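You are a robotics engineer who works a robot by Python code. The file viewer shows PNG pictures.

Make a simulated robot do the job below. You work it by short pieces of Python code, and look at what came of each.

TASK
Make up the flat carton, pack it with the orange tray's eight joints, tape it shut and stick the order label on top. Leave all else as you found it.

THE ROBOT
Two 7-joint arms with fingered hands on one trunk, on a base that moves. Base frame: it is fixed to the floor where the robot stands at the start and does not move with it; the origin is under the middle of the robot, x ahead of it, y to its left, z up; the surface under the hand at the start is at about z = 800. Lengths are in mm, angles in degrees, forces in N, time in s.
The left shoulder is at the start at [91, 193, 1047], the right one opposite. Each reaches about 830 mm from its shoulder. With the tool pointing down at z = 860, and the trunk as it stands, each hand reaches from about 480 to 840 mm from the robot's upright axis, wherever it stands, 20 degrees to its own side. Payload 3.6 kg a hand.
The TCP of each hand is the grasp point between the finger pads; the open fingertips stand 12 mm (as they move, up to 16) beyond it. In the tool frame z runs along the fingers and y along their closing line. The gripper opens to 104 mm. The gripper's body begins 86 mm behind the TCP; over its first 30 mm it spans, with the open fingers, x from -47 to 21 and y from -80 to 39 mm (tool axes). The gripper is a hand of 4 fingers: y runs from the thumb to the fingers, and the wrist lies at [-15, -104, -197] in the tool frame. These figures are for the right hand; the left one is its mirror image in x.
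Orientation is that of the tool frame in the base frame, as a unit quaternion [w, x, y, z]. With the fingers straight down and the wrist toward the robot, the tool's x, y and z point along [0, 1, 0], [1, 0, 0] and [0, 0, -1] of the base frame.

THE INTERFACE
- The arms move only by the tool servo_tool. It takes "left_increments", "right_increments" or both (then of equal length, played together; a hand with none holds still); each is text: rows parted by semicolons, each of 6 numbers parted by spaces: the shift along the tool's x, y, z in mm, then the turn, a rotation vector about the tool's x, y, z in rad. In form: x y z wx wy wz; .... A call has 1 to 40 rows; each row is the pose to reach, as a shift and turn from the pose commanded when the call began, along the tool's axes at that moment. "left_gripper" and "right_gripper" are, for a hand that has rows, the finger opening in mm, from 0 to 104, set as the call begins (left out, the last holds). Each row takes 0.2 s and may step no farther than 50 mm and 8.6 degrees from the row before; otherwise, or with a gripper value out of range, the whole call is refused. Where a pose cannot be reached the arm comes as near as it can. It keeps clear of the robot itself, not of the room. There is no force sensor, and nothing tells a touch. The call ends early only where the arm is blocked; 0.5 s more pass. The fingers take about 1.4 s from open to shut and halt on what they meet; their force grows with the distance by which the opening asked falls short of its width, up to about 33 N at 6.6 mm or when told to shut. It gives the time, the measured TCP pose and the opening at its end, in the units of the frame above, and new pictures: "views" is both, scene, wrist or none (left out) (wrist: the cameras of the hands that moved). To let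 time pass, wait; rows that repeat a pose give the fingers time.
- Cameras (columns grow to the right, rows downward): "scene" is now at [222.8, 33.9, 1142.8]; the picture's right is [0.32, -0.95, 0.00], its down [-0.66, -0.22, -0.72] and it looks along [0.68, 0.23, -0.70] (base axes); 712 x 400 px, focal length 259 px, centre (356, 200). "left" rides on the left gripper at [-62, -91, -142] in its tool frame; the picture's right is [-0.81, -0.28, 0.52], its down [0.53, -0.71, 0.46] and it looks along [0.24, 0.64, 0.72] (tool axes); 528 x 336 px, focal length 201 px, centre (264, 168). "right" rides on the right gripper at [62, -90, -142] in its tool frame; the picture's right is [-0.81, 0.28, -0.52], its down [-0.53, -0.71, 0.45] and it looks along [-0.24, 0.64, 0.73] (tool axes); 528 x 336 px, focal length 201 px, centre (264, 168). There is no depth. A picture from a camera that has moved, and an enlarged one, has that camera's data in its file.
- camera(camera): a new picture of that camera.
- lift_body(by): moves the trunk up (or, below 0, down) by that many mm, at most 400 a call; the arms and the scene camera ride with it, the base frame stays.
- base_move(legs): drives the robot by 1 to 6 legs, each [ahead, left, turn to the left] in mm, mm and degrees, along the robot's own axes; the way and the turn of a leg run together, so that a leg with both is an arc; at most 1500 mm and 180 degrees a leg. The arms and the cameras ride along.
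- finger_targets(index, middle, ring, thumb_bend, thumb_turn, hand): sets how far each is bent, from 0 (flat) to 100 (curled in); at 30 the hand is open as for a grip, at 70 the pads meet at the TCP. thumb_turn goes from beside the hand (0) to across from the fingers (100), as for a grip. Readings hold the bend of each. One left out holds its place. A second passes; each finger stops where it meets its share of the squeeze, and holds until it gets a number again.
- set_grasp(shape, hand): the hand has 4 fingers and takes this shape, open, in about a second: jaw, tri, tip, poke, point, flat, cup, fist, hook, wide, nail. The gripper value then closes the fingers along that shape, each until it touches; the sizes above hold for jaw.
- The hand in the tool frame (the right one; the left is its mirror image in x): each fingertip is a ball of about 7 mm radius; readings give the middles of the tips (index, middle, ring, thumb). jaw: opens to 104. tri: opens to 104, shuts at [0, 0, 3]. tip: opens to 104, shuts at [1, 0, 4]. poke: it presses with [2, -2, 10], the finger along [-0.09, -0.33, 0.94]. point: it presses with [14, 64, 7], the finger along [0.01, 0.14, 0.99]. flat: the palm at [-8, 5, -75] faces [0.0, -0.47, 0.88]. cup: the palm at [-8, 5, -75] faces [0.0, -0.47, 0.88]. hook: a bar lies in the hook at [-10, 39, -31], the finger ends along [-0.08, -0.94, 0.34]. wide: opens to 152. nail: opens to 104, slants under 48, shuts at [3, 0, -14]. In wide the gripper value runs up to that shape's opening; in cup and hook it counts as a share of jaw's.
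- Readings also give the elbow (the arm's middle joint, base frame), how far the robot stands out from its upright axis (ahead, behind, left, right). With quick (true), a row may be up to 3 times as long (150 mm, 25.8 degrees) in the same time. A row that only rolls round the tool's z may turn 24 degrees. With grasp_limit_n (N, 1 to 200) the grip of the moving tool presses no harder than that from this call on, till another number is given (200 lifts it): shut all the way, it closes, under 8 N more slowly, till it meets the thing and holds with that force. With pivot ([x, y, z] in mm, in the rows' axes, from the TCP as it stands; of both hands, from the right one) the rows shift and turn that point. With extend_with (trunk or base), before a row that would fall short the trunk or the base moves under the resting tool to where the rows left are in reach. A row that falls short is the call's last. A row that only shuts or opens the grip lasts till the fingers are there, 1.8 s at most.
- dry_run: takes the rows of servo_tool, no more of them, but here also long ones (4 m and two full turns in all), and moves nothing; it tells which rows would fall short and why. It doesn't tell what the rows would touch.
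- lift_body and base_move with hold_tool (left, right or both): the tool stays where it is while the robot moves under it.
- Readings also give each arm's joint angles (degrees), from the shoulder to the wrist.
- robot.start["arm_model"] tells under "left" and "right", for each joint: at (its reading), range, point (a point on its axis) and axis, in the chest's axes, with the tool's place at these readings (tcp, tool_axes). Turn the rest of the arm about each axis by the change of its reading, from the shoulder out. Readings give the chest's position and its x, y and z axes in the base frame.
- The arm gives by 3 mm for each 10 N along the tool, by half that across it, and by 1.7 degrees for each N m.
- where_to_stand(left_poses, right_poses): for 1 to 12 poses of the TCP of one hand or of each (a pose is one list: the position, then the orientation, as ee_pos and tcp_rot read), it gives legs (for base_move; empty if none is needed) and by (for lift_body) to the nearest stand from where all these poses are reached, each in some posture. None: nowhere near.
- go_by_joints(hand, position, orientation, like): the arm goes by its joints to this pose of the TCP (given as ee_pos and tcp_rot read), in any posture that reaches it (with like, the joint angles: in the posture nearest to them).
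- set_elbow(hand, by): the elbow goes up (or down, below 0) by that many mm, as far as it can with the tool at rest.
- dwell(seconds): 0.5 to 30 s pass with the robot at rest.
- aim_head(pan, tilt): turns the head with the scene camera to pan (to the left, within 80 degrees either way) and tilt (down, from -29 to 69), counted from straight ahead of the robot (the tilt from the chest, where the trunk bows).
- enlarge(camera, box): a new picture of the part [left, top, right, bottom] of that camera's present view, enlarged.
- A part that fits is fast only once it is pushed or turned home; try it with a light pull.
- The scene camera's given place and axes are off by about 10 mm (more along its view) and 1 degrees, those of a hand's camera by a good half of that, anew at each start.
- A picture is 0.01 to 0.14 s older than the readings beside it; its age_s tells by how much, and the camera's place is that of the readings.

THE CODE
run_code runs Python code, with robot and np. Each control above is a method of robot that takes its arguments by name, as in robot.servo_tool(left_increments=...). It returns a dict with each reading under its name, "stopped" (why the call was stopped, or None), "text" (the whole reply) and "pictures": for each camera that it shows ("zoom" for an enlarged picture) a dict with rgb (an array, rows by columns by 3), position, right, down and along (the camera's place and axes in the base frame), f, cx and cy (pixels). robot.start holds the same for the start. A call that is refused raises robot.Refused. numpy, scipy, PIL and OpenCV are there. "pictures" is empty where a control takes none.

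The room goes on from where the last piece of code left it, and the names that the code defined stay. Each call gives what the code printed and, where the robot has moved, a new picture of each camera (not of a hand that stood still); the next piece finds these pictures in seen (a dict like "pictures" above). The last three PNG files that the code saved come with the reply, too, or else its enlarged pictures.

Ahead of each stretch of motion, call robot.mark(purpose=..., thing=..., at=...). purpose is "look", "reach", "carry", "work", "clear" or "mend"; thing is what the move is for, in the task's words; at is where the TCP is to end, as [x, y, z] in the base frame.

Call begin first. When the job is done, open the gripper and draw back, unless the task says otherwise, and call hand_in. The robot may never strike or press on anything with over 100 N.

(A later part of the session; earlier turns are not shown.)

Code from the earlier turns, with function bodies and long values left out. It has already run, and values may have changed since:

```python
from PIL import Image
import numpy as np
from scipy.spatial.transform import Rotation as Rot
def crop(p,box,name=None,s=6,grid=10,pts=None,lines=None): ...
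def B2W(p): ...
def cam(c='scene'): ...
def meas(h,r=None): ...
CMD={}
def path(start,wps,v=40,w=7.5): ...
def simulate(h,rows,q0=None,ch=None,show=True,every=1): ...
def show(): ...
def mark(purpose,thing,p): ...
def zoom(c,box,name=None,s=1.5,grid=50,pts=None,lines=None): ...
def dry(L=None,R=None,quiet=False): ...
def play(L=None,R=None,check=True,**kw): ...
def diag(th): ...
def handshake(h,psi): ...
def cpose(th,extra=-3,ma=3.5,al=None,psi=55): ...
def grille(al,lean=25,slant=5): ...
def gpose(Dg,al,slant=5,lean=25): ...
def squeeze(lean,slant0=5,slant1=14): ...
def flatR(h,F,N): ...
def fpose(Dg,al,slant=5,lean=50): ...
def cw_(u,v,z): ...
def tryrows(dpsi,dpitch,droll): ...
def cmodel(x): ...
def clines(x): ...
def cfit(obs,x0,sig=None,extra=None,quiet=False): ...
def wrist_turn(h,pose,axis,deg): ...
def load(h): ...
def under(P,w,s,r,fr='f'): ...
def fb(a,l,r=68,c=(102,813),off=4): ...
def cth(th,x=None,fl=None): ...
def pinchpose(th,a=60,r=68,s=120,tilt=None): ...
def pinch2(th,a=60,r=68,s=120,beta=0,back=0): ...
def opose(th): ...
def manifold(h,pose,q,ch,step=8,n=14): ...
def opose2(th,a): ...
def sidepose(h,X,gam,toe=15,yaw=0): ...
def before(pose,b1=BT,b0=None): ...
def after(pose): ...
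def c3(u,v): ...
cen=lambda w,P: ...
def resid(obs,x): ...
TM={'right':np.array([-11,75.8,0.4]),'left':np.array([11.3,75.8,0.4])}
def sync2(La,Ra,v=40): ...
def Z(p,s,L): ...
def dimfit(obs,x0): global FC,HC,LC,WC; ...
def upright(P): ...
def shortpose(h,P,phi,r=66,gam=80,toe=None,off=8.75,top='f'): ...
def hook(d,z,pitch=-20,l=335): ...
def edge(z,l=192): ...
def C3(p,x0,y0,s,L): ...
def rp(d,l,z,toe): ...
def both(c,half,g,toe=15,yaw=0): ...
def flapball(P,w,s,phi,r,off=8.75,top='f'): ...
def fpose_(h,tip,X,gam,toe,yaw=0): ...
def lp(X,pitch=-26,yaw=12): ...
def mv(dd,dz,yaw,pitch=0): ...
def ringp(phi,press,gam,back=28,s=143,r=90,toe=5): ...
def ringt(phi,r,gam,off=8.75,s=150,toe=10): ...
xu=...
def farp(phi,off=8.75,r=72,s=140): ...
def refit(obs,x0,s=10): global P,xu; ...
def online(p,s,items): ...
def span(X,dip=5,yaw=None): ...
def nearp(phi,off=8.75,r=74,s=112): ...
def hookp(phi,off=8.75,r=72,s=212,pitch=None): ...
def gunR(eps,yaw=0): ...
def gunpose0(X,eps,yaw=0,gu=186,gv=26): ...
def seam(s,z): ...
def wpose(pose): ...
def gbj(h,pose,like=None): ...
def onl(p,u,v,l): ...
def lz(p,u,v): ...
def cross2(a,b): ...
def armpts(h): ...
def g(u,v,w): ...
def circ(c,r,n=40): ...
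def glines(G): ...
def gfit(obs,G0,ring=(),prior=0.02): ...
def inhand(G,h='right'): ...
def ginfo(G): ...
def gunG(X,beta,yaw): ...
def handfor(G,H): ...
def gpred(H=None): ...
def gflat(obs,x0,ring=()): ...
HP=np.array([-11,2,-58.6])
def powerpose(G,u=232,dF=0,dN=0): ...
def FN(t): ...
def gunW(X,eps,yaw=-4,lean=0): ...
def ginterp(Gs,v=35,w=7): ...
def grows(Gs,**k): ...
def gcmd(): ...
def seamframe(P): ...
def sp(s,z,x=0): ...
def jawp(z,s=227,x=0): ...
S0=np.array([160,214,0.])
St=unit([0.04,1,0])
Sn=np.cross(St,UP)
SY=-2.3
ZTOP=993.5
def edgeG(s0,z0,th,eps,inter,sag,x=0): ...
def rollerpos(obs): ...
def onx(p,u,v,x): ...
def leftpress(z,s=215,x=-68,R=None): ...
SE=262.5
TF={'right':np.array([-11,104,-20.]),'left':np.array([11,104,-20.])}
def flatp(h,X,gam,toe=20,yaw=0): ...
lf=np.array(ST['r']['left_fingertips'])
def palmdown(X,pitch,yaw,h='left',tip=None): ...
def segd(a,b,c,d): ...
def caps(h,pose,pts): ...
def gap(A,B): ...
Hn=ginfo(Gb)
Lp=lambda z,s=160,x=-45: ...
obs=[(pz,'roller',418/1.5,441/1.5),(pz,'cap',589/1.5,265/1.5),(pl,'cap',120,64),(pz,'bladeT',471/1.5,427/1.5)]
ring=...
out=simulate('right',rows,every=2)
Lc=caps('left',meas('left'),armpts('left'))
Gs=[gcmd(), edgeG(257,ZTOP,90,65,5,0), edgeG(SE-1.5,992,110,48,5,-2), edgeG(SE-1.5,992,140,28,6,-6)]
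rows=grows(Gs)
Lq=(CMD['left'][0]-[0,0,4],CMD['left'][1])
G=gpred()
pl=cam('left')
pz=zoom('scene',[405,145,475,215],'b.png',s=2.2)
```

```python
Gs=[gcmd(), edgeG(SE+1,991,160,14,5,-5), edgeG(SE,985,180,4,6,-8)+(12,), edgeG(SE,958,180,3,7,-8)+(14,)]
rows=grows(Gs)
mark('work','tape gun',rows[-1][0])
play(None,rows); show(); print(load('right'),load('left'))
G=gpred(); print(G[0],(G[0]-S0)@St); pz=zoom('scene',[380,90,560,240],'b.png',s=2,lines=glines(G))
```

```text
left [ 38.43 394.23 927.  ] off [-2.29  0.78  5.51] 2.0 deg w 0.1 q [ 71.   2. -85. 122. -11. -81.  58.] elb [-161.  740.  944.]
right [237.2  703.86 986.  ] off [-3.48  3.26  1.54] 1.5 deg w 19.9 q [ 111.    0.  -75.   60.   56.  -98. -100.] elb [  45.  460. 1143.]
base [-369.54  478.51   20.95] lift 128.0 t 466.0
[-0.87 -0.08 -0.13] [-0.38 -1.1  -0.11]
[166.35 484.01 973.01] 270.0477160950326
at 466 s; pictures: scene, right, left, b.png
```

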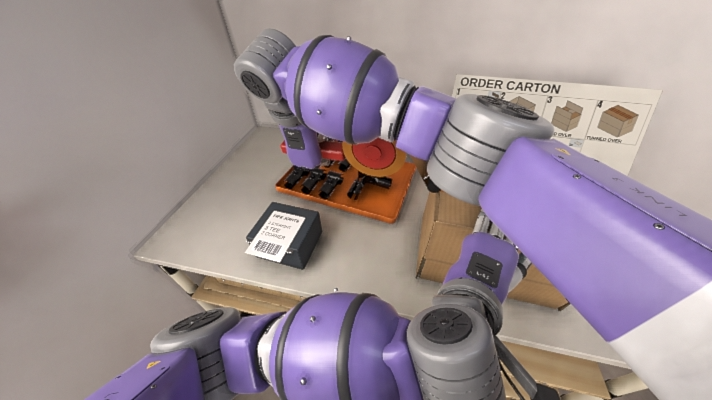

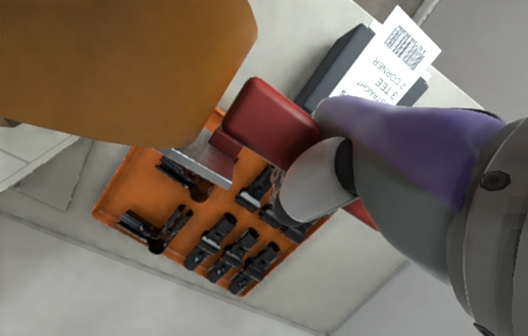

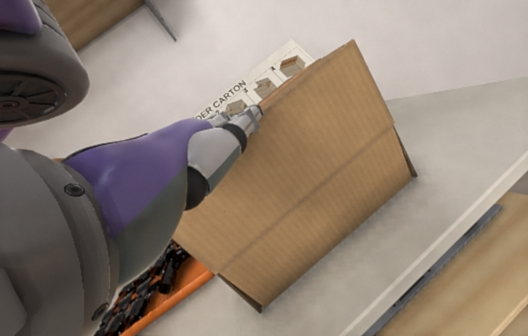

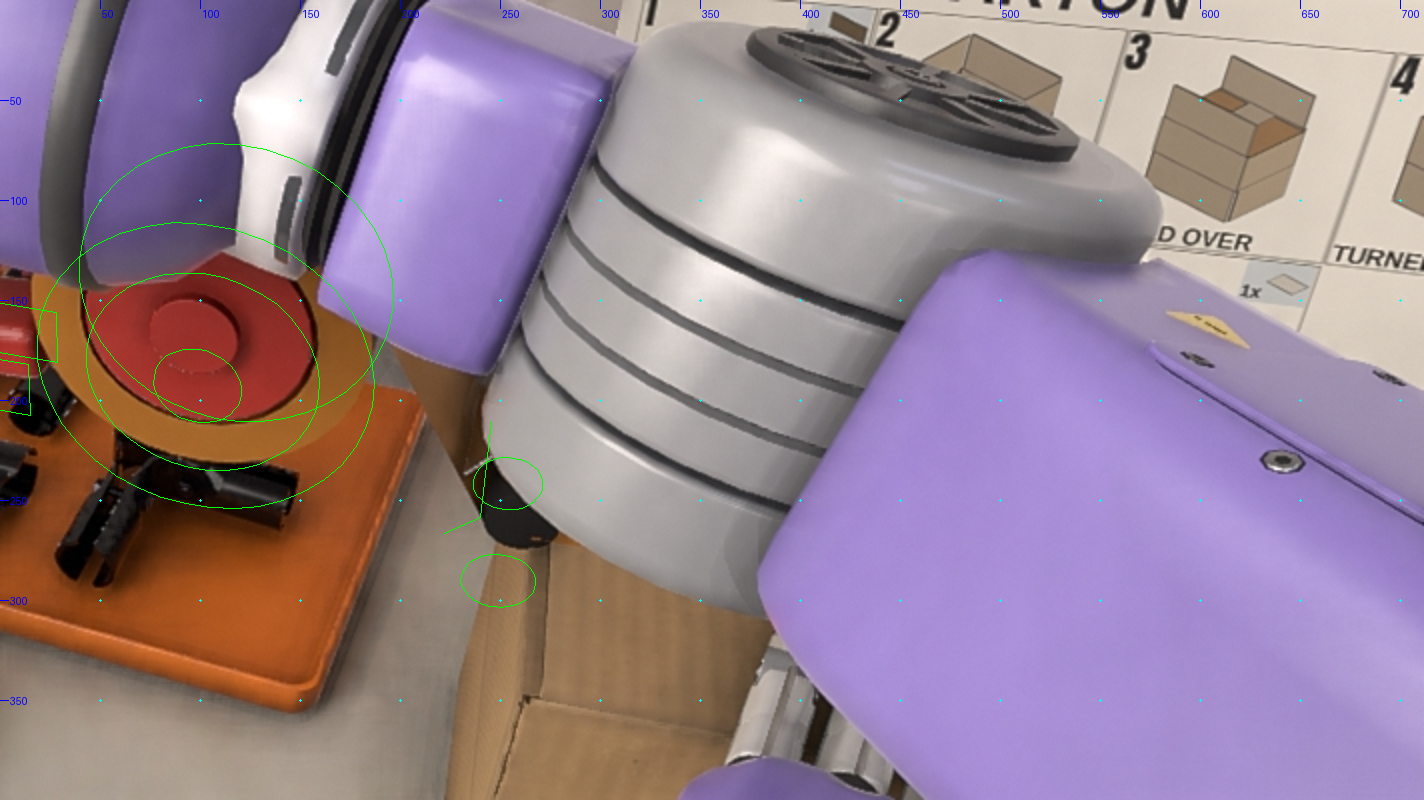

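```python
obs=[(pz,'roller',521/2,522/2),(pz,'cap',193/2,337/2),(pz,'rootT',465/2,473/2)]
ring=[(pz,86/2,320/2),(pz,316/2,330/2),(pz,215/2,420/2)]
G=gfit(obs,gpred(),ring,prior=0.1); Hx=ginfo(G); print('s,x',(G[0]-S0)@St,(G[0]-S0)@Sn)
pz2=zoom('scene',[405,150,475,220],'b.png',s=2,lines=glines(G)+[[B2W(sp(SE,z,x)) for z,x in ((ZTOP-3.5,-90),(ZTOP-3.5,90))],[B2W(sp(SE,z,x)) for z,x in ((ZTOP,-25),(ZTOP-60,-25))]])
```

```text
resid [ 0. -0.  0. -0. -1.  0.  0. -0. -0.]
roller [169.6 479.5 999. ] u [ 0.1   0.99 -0.07] w [-0.99  0.1  -0.06] | in hand [230.   19.7 -42.1] [36.1  1.  -2.1]
s,x 265.68649478825904 -0.9981699880669819
at 466 s; pictures: b.png
```

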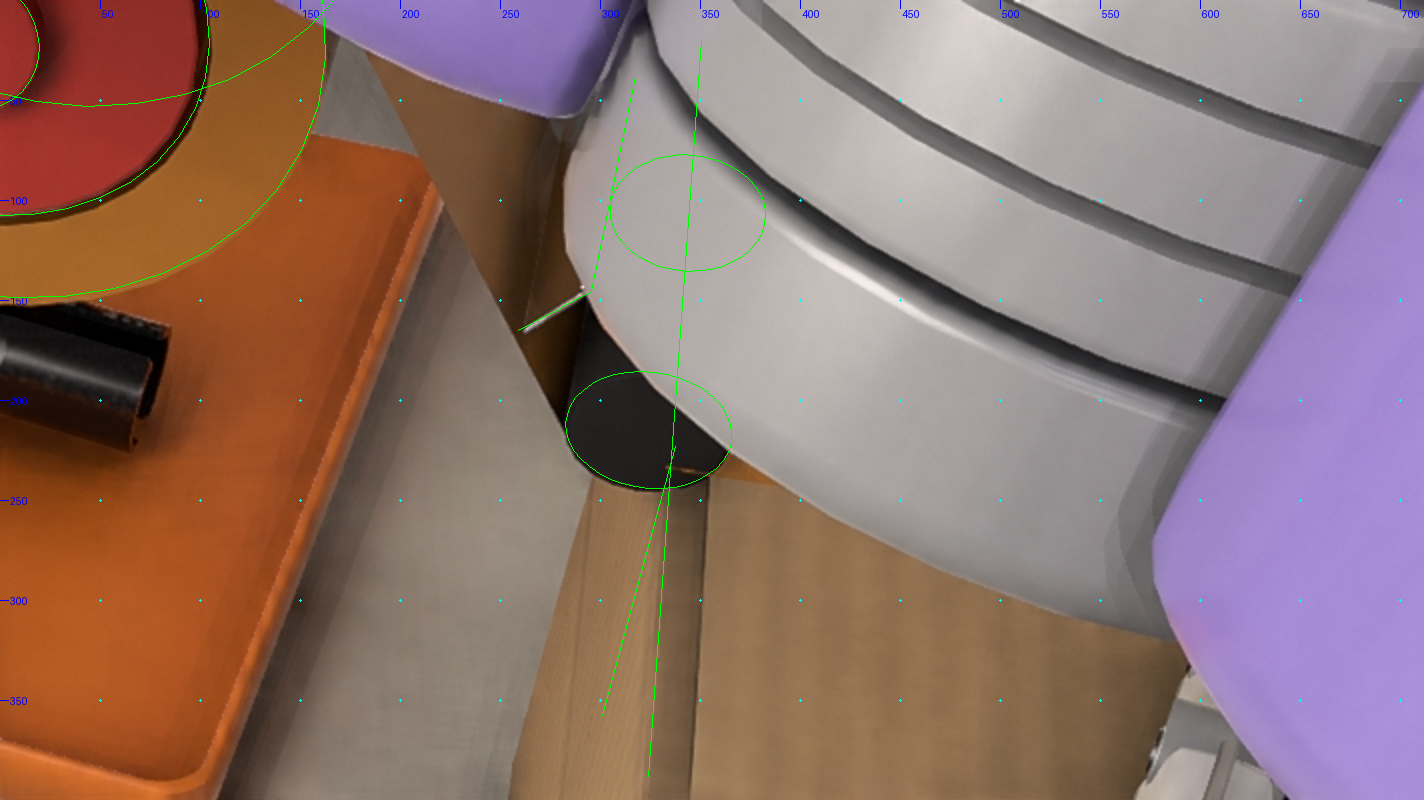

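```python
p,R=CMD['right']
rows=[(p+St*4.5+[0,0,3],R),(p+St*9+[0,0,5],R)]
mark('work','tape gun',rows[-1][0])
play(None,rows); show(); print(load('right'),load('left'))
G=gpred(); print(G[0],(G[0]-S0)@St); pz=zoom('scene',[380,120,520,240],'b.png',s=2,lines=glines(G))
```

```text
left [ 40.63 393.42 928.5 ] off [-0.08 -0.02  7.01] 1.8 deg w 96.0 q [ 71.   2. -85. 122. -11. -82.  58.] elb [-161.  740.  944.]
right [239.72 709.55 989.7 ] off [-1.32 -0.04  0.24] 0.6 deg w 19.4 q [ 112.   -0.  -74.   58.   56.  -97. -100.] elb [  46.  460. 1141.]
base [-369.47  478.32   20.92] lift 128.0 t 467.0
[ 0.26 -0.2  -0.07] [-0.36 -1.   -0.15]
[169.37 490.12 969.1 ] 276.27627190902865
at 467 s; pictures: scene, right, left, b.png
```

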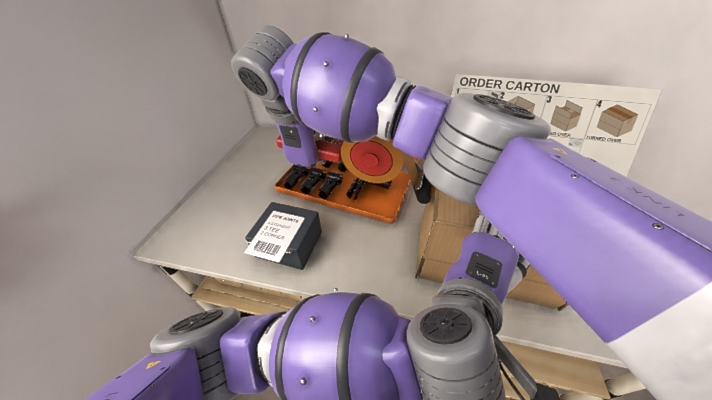

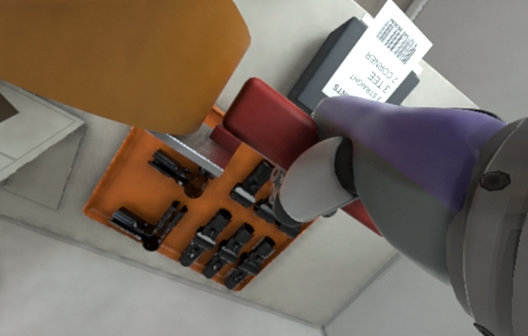

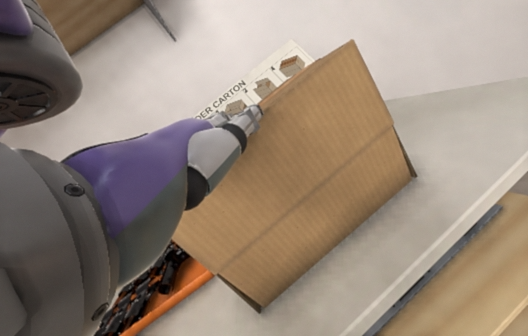

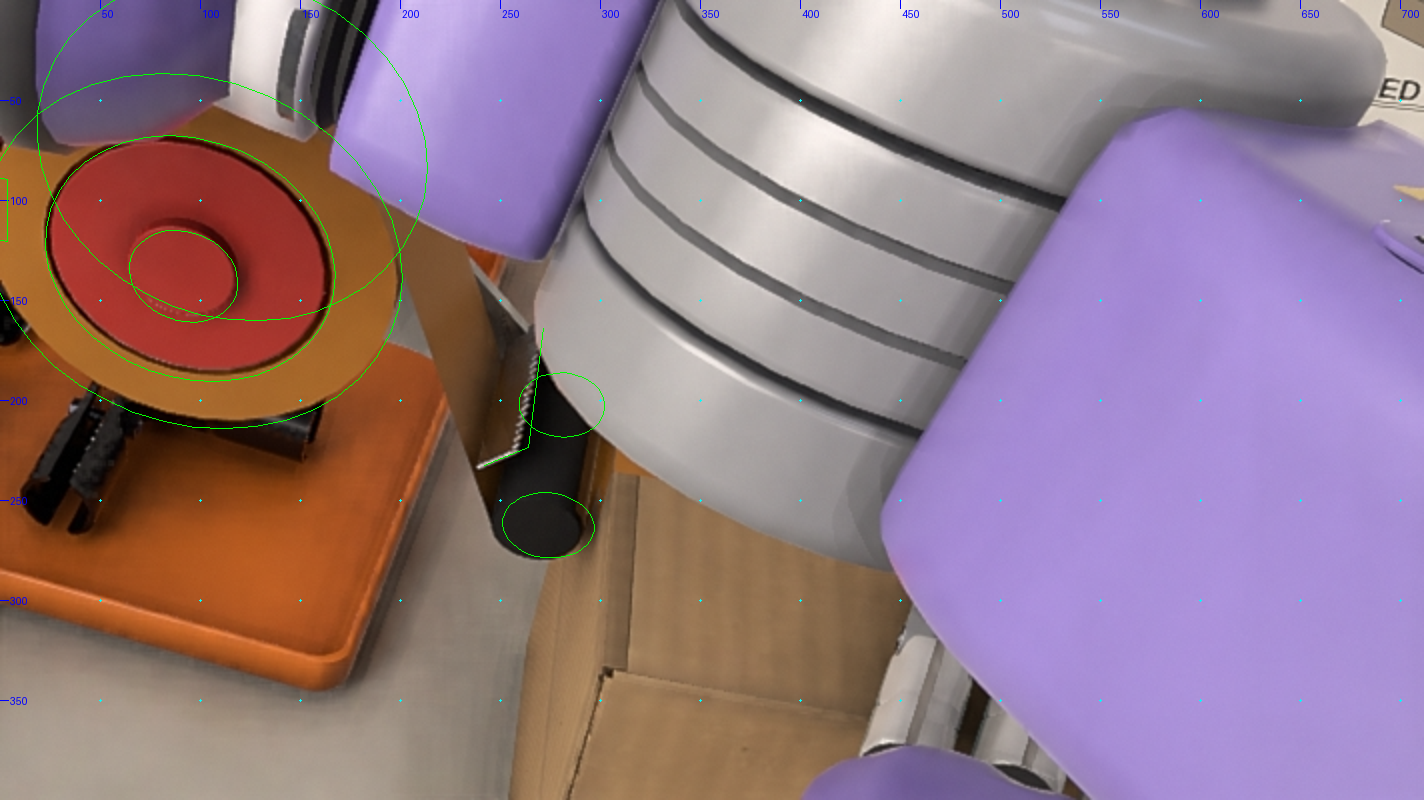

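```python
pz2=zoom('scene',[405,160,465,220],'a.png',s=2)
p,R=CMD['right']
rows=[(p-St*5+[0,0,-2],R),(p-St*5.5+[0,0,-12],R),(p-St*5.5+[0,0,-22],R),(p-St*5.5+[0,0,-32],R)]
mark('work','tape gun',rows[-1][0])
play(None,rows); show(); print(load('right'),load('left'))
G=gpred(); print(G[0],(G[0]-S0)@St); pz=zoom('scene',[405,160,465,220],'b.png',s=2,lines=glines(G))
```

```text
left [ 40.37 393.86 928.5 ] off [-0.35  0.41  7.01] 1.9 deg w 0.0 q [ 72.   2. -85. 122. -10. -81.  58.] elb [-161.  740.  944.]
right [239.96 706.23 958.9 ] off [-0.86  2.14  1.44] 1.2 deg w 19.4 q [108.   1. -75.  61.  54. -94. -98.] elb [  48.  451. 1123.]
base [-369.5   478.42   20.94] lift 128.0 t 468.3
[ 0.62 -0.2  -0.33] [-0.31 -1.06 -0.19]
[167.95 487.57 936.  ] 273.67328043147353
at 468 s; pictures: scene, right, left, a.png, b.png
```

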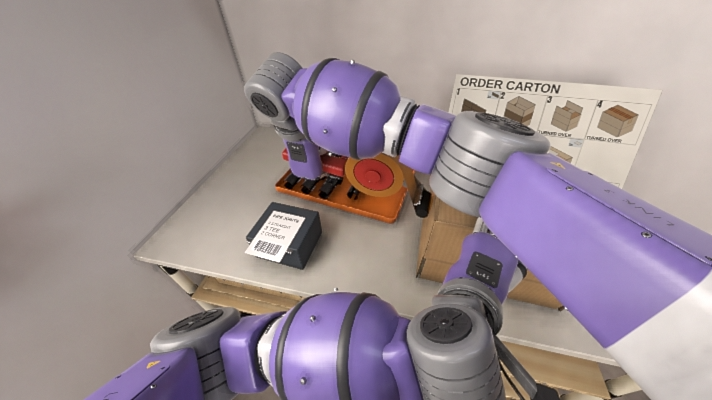

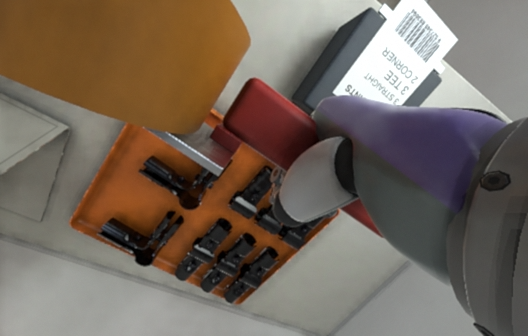

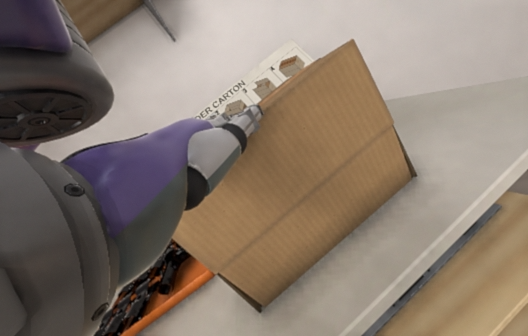

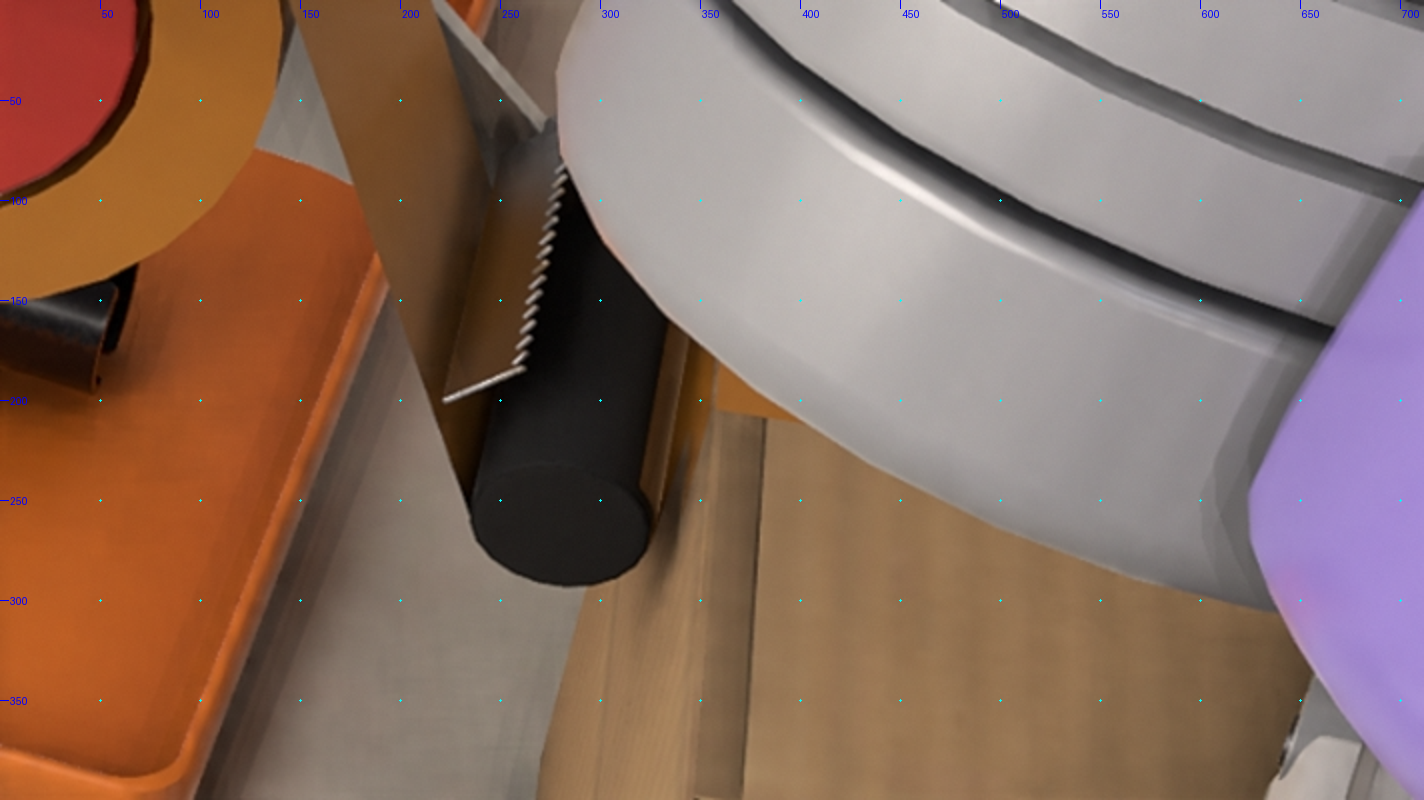

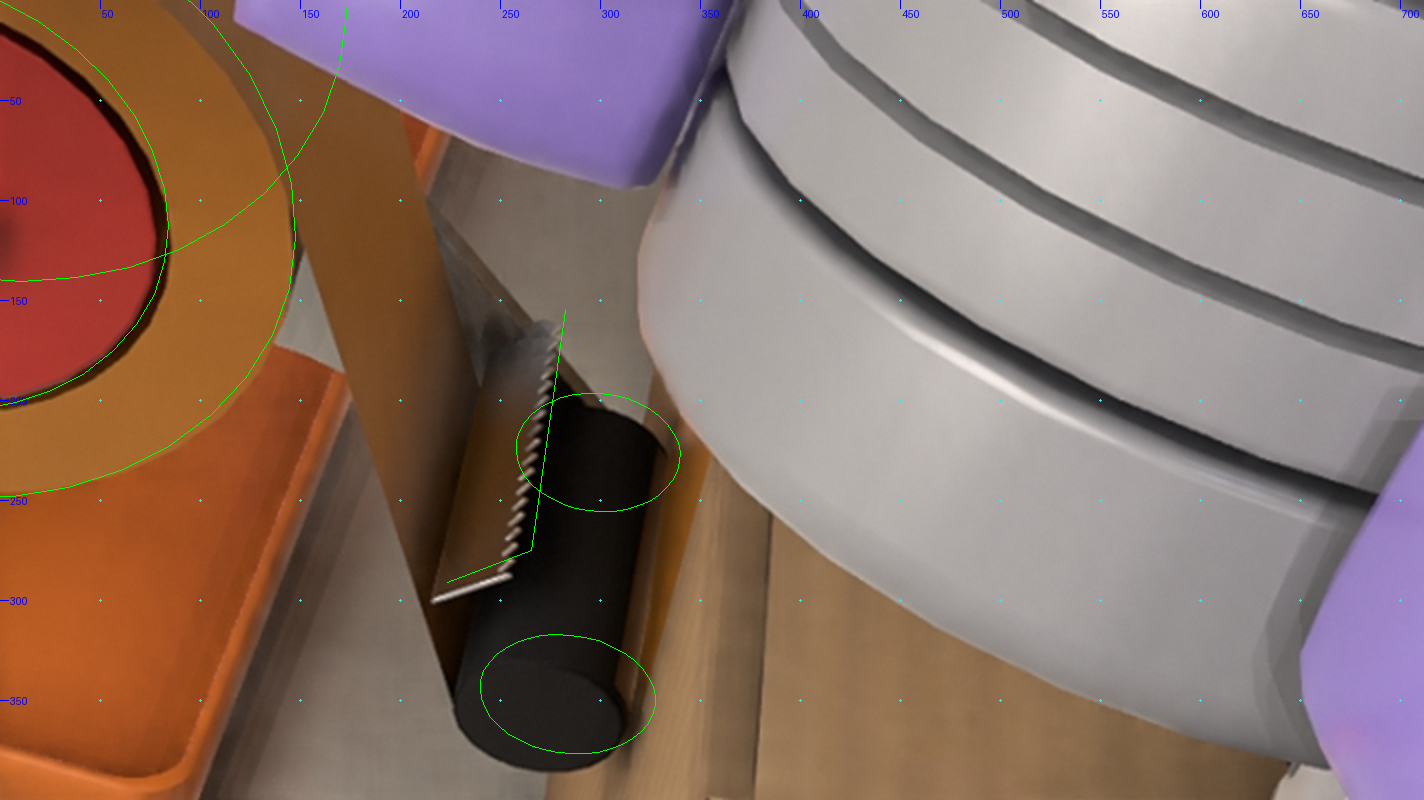

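```python
pz=zoom('scene',[415,180,445,222],None)
crop(pz,(240,60,480,380),'b.png',4.5,20)
im=pz['rgb'].astype(float)
from PIL import ImageEnhance
a=Image.open('b.png'); ImageEnhance.Contrast(a).enhance(2.0).save('b.png')
```

```text
at 468 s; pictures: b.png
```

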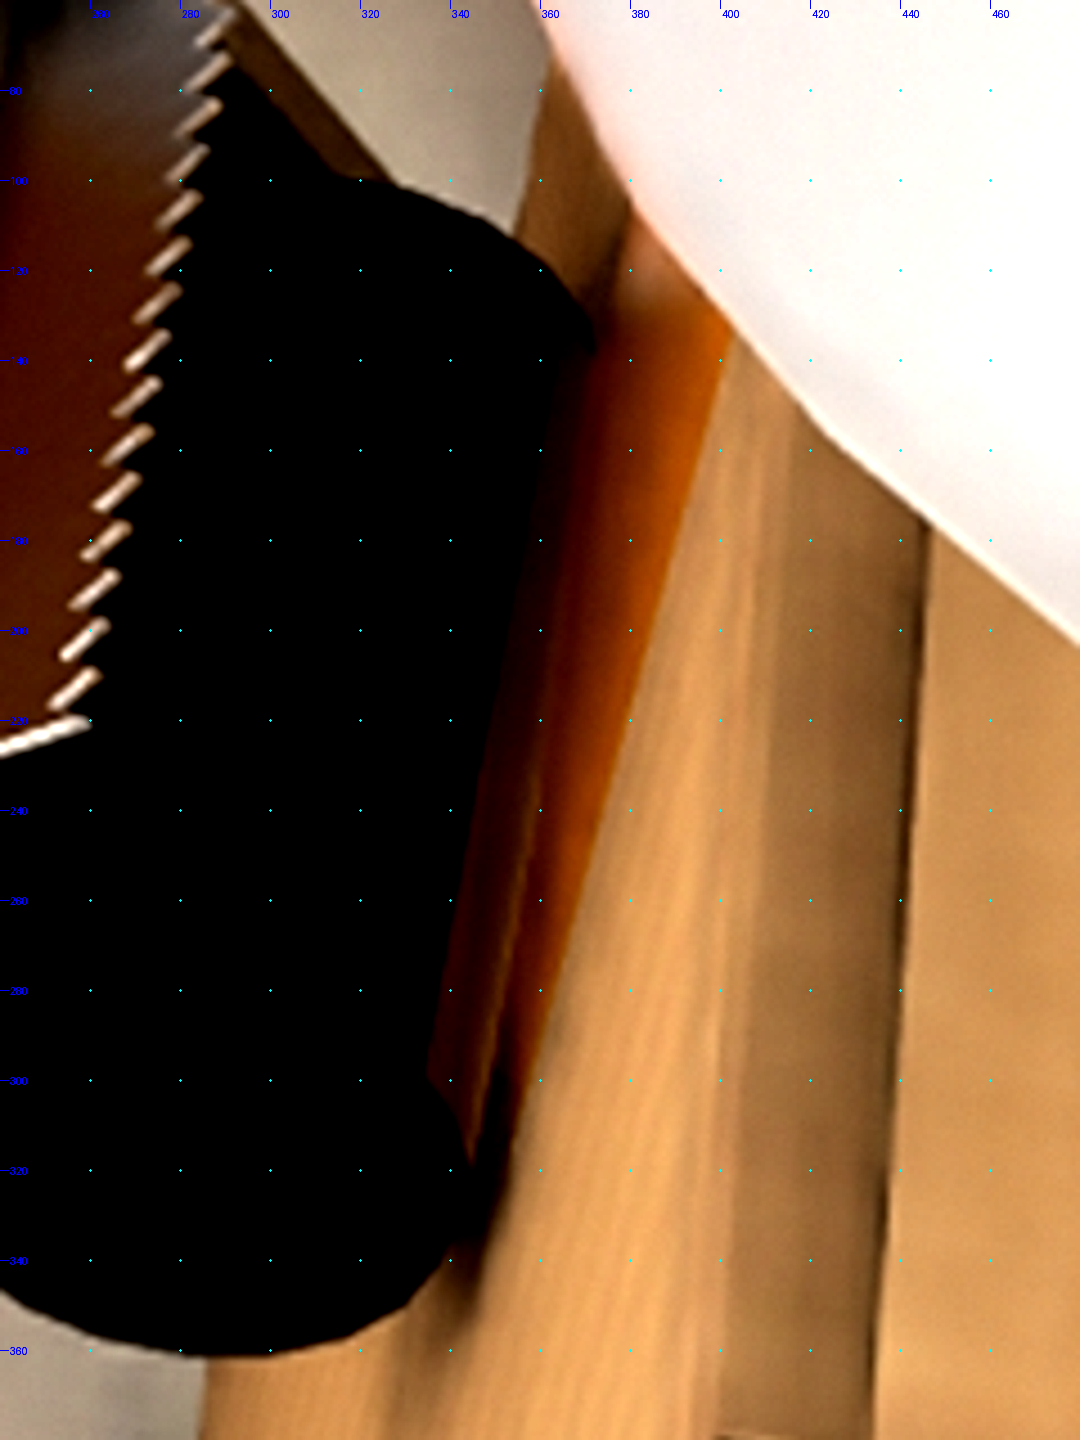

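```python
G0=gcmd(); print((G0[0]-S0)@St,G0[0][2])
Gs=[G0, gunW(sp((G0[0]-S0)@St-0.5,923),6,SY)+(9,), edgeG(SE,917,180,25,2.5,-10), edgeG(SE,917,180,48,0.5,-14), edgeG(SE+8,923,180,66,0,-17)]
for G in Gs: print(round((G[0]-S0)@St,1),G[0][2].round(1))
rows=grows(Gs); print(len(rows))
mark('work','tape gun',rows[-1][0])
play(None,rows); show(); print(load('right'),load('left'))
G=gpred(); print(G[0],(G[0]-S0)@St); pz=zoom('scene',[395,150,475,230],'b.png',s=2,lines=glines(G))
```

```text
270.5813123500563 938.9890362780366
270.6 939.0
270.1 923.0
267.8 926.1
263.6 926.4
267.0 929.9
12
left [ 38.3  393.11 927.9 ] off [-2.42 -0.33  6.41] 2.1 deg w 96.2 q [ 72.   2. -85. 122. -10. -81.  58.] elb [-162.  739.  947.]
right [ 232.22  563.9  1146.  ] off [-2.93  1.17  9.58] 1.9 deg w 19.4 q [ 88.  50. -36. 116.  74. -61. -86.] elb [  34.  175. 1084.]
base [-369.63  478.48   20.94] lift 128.0 t 471.2
[ 1.1   0.04 -0.25] [-0.25 -1.04 -0.65]
[166.89 489.2  937.01] 275.2595887782242
at 471 s; pictures: scene, right, left, b.png
```

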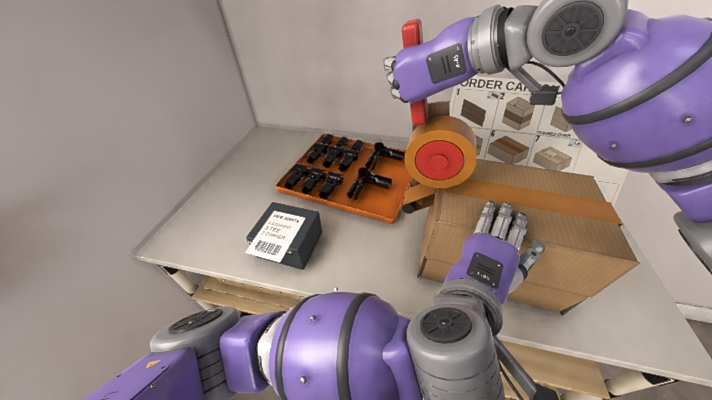

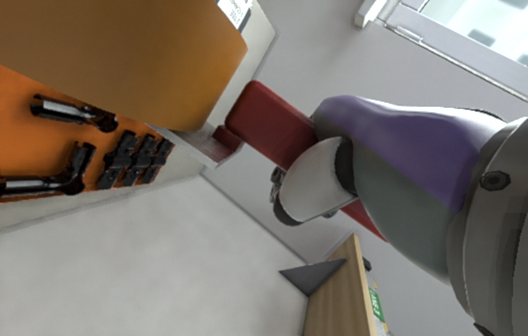

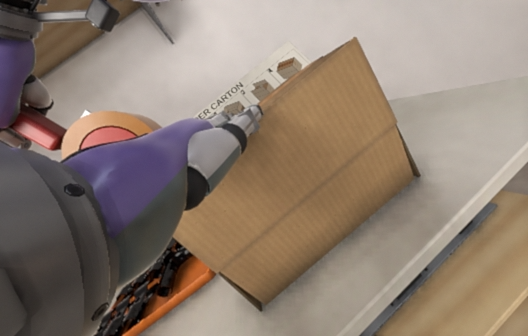

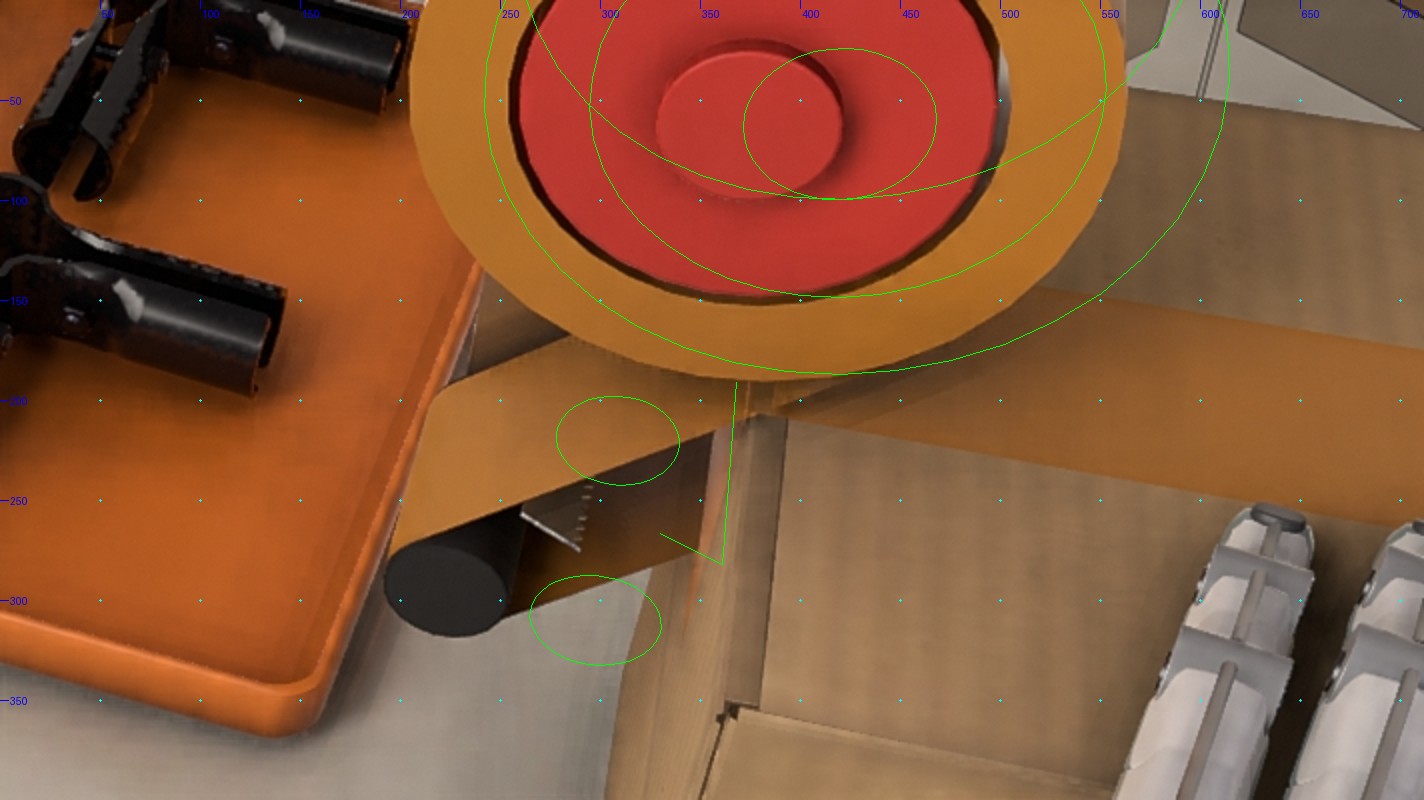

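```python
p,R=CMD['right']
rows=path(CMD['right'],[(p+St*25+[0,0,15],R),(p+St*45+[0,0,55],R),(p+St*40+[0,0,110],R)],30)
mark('clear','tape gun',rows[-1][0])
play(None,rows); show(); print(load('right'),load('left'))
G=gpred(); print(G[0],(G[0]-S0)@St); pz=zoom('scene',[395,160,475,250],'b.png',s=2); pz2=zoom('scene',[350,40,530,220],'a.png',s=2,lines=glines(G))
```

```text
left [ 40.5  392.31 928.5 ] off [-0.22 -1.13  7.01] 2.0 deg w 96.2 q [ 72.   2. -85. 122. -10. -81.  58.] elb [-164.  741.  944.]
right [ 233.56  601.79 1247.7 ] off [-3.19 -0.9   1.28] 0.2 deg w 19.5 q [107.  38. -38. 104.  75. -74. -84.] elb [  70.  250. 1148.]
base [-369.5   478.42   20.94] lift 128.0 t 472.9
[ 0.01 -0.05  0.13] [-0.23 -1.11 -0.32]
[ 169.71  519.65 1041.06] 305.78961336545416
at 473 s; pictures: scene, right, b.png, a.png
```

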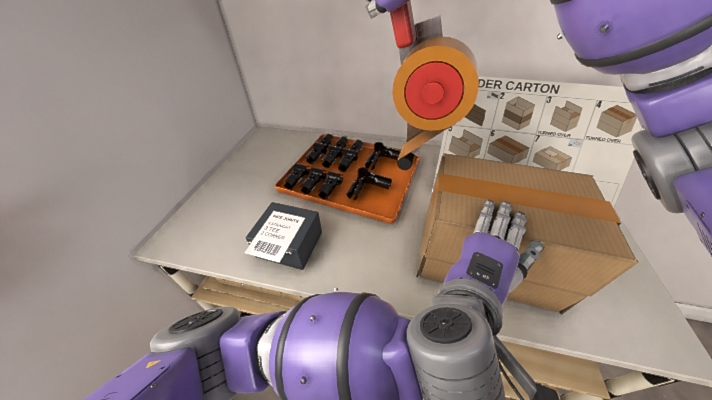

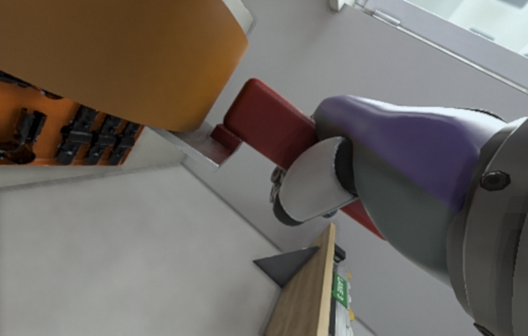

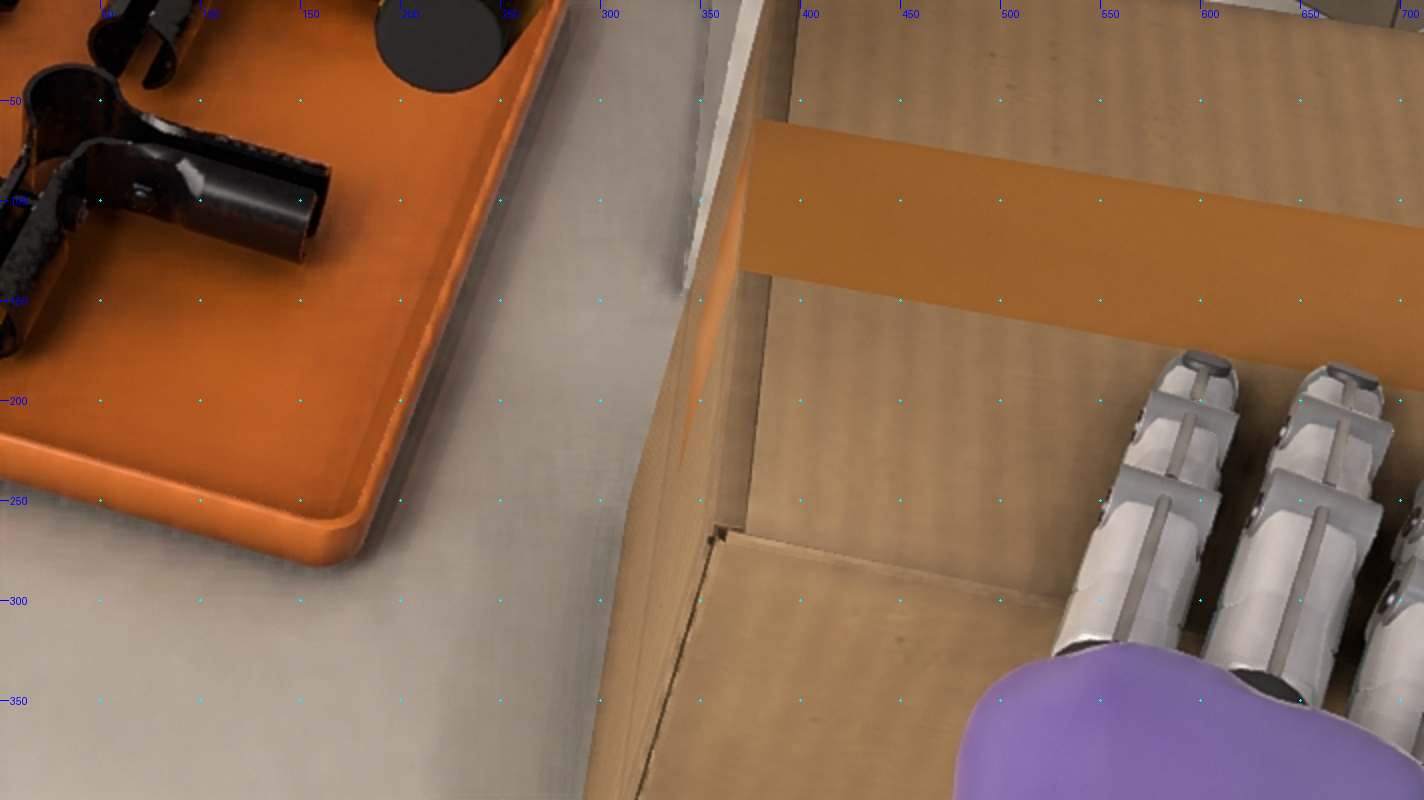

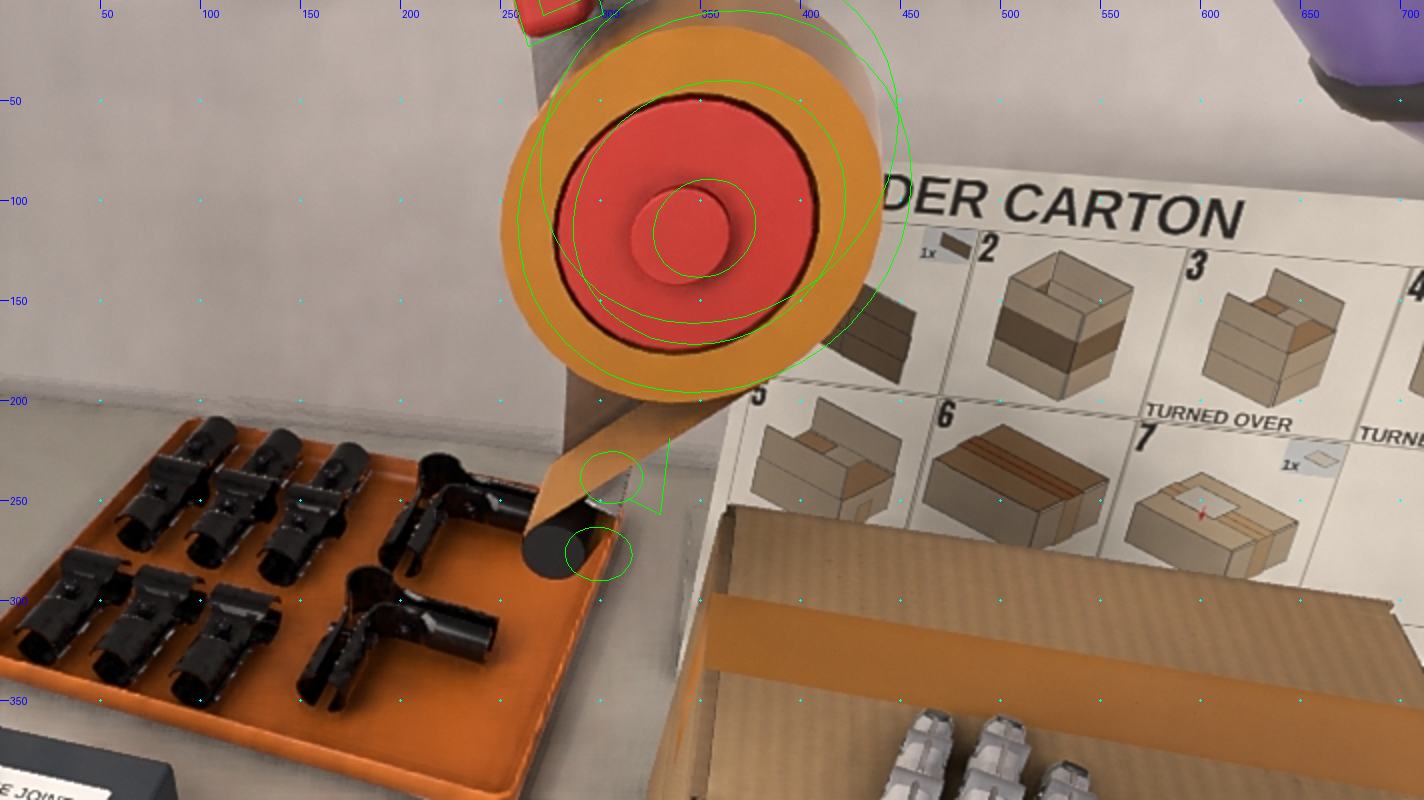

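```python
print('tail near corner',onx(pz,340,236,-24),'top near',onx(pz,370,134,-24))
print(TM,TF,lf)
pz3=zoom('scene',[385,130,445,185],'b.png',s=1.5)
```

```text
tail near corner [259.2 932.3] top near [258.5 991.4]
{'right': array([-11. ,  75.8,   0.4]), 'left': array([ 10.6,  83. , -13. ])} {'right': array([-11., 104., -20.]), 'left': array([ 11., 104., -20.])} [[ -9.9  94.5 -21.6]
 [ 10.9 100.3 -13.9]
 [ 31.9  96.4 -21.7]
 [-46.8  53.1 -44.8]]
at 473 s; pictures: b.png
```

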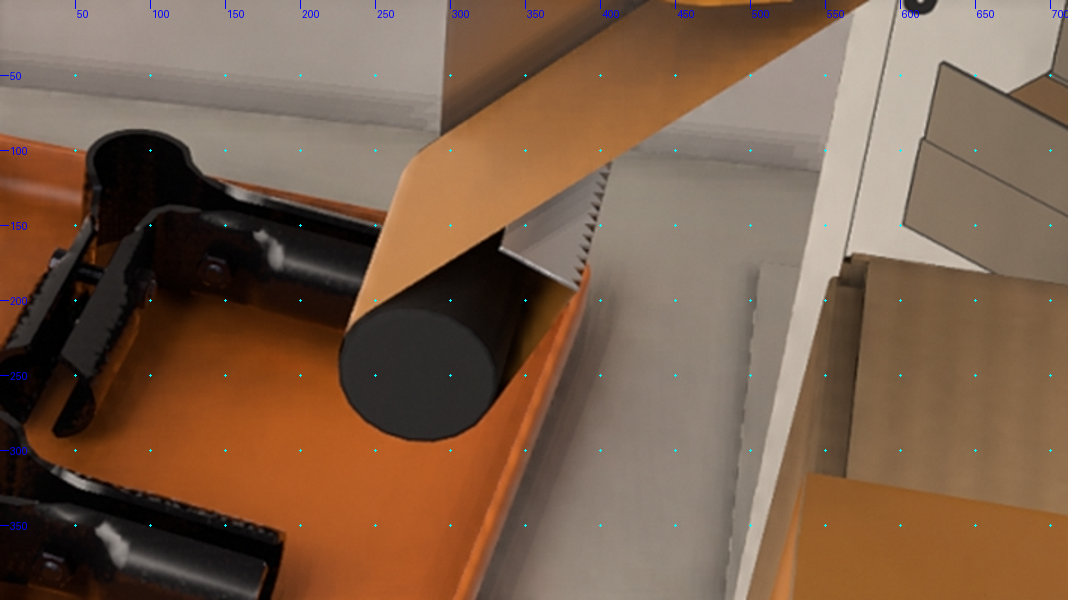

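```python
obs=[(pz2,'roller',554/2,552/2),(pz2,'cap',680/2,236/2),(pz3,'roller',419/1.5,375/1.5),(pz3,'bladeT',577/1.5,289/1.5),(pz3,'rootT',499/1.5,250/1.5)]
ring=[(pz2,555/2,240/2),(pz2,817/2,210/2),(pz2,700/2,95/2),(pz2,675/2,353/2)]
G=gfit(obs,gpred(),ring,prior=0.15); Hx=ginfo(G)
ps=cam('scene'); pl=cam('left')
pzc=zoom('scene',[400,140,660,320],'a.png',s=2,lines=clines(xu))
crop(pl,(130,0,450,336),'c.png',3,20,lines=clines(xu))
print(xu.round(1)); print(HP)
```

```text
resid [ 0.  0. -0.  1.  0.  0. -0.  0.  0. -1. -0. -0. -1.  0.]
roller [ 171.7  533.9 1036.9] u [0.06 0.33 0.94] w [-0.99  0.1   0.03] | in hand [222.1  55.  -22.2] [35.  -2.1  7.8]
[ 77.5 478.4 991.3   1.5  89.6  -1.4  90.   86.4  87.4  90.   92.8   2.3  -1.8  -8.   -2.3]
[-11.    2.  -58.6]
at 473 s; pictures: a.png, c.png
```

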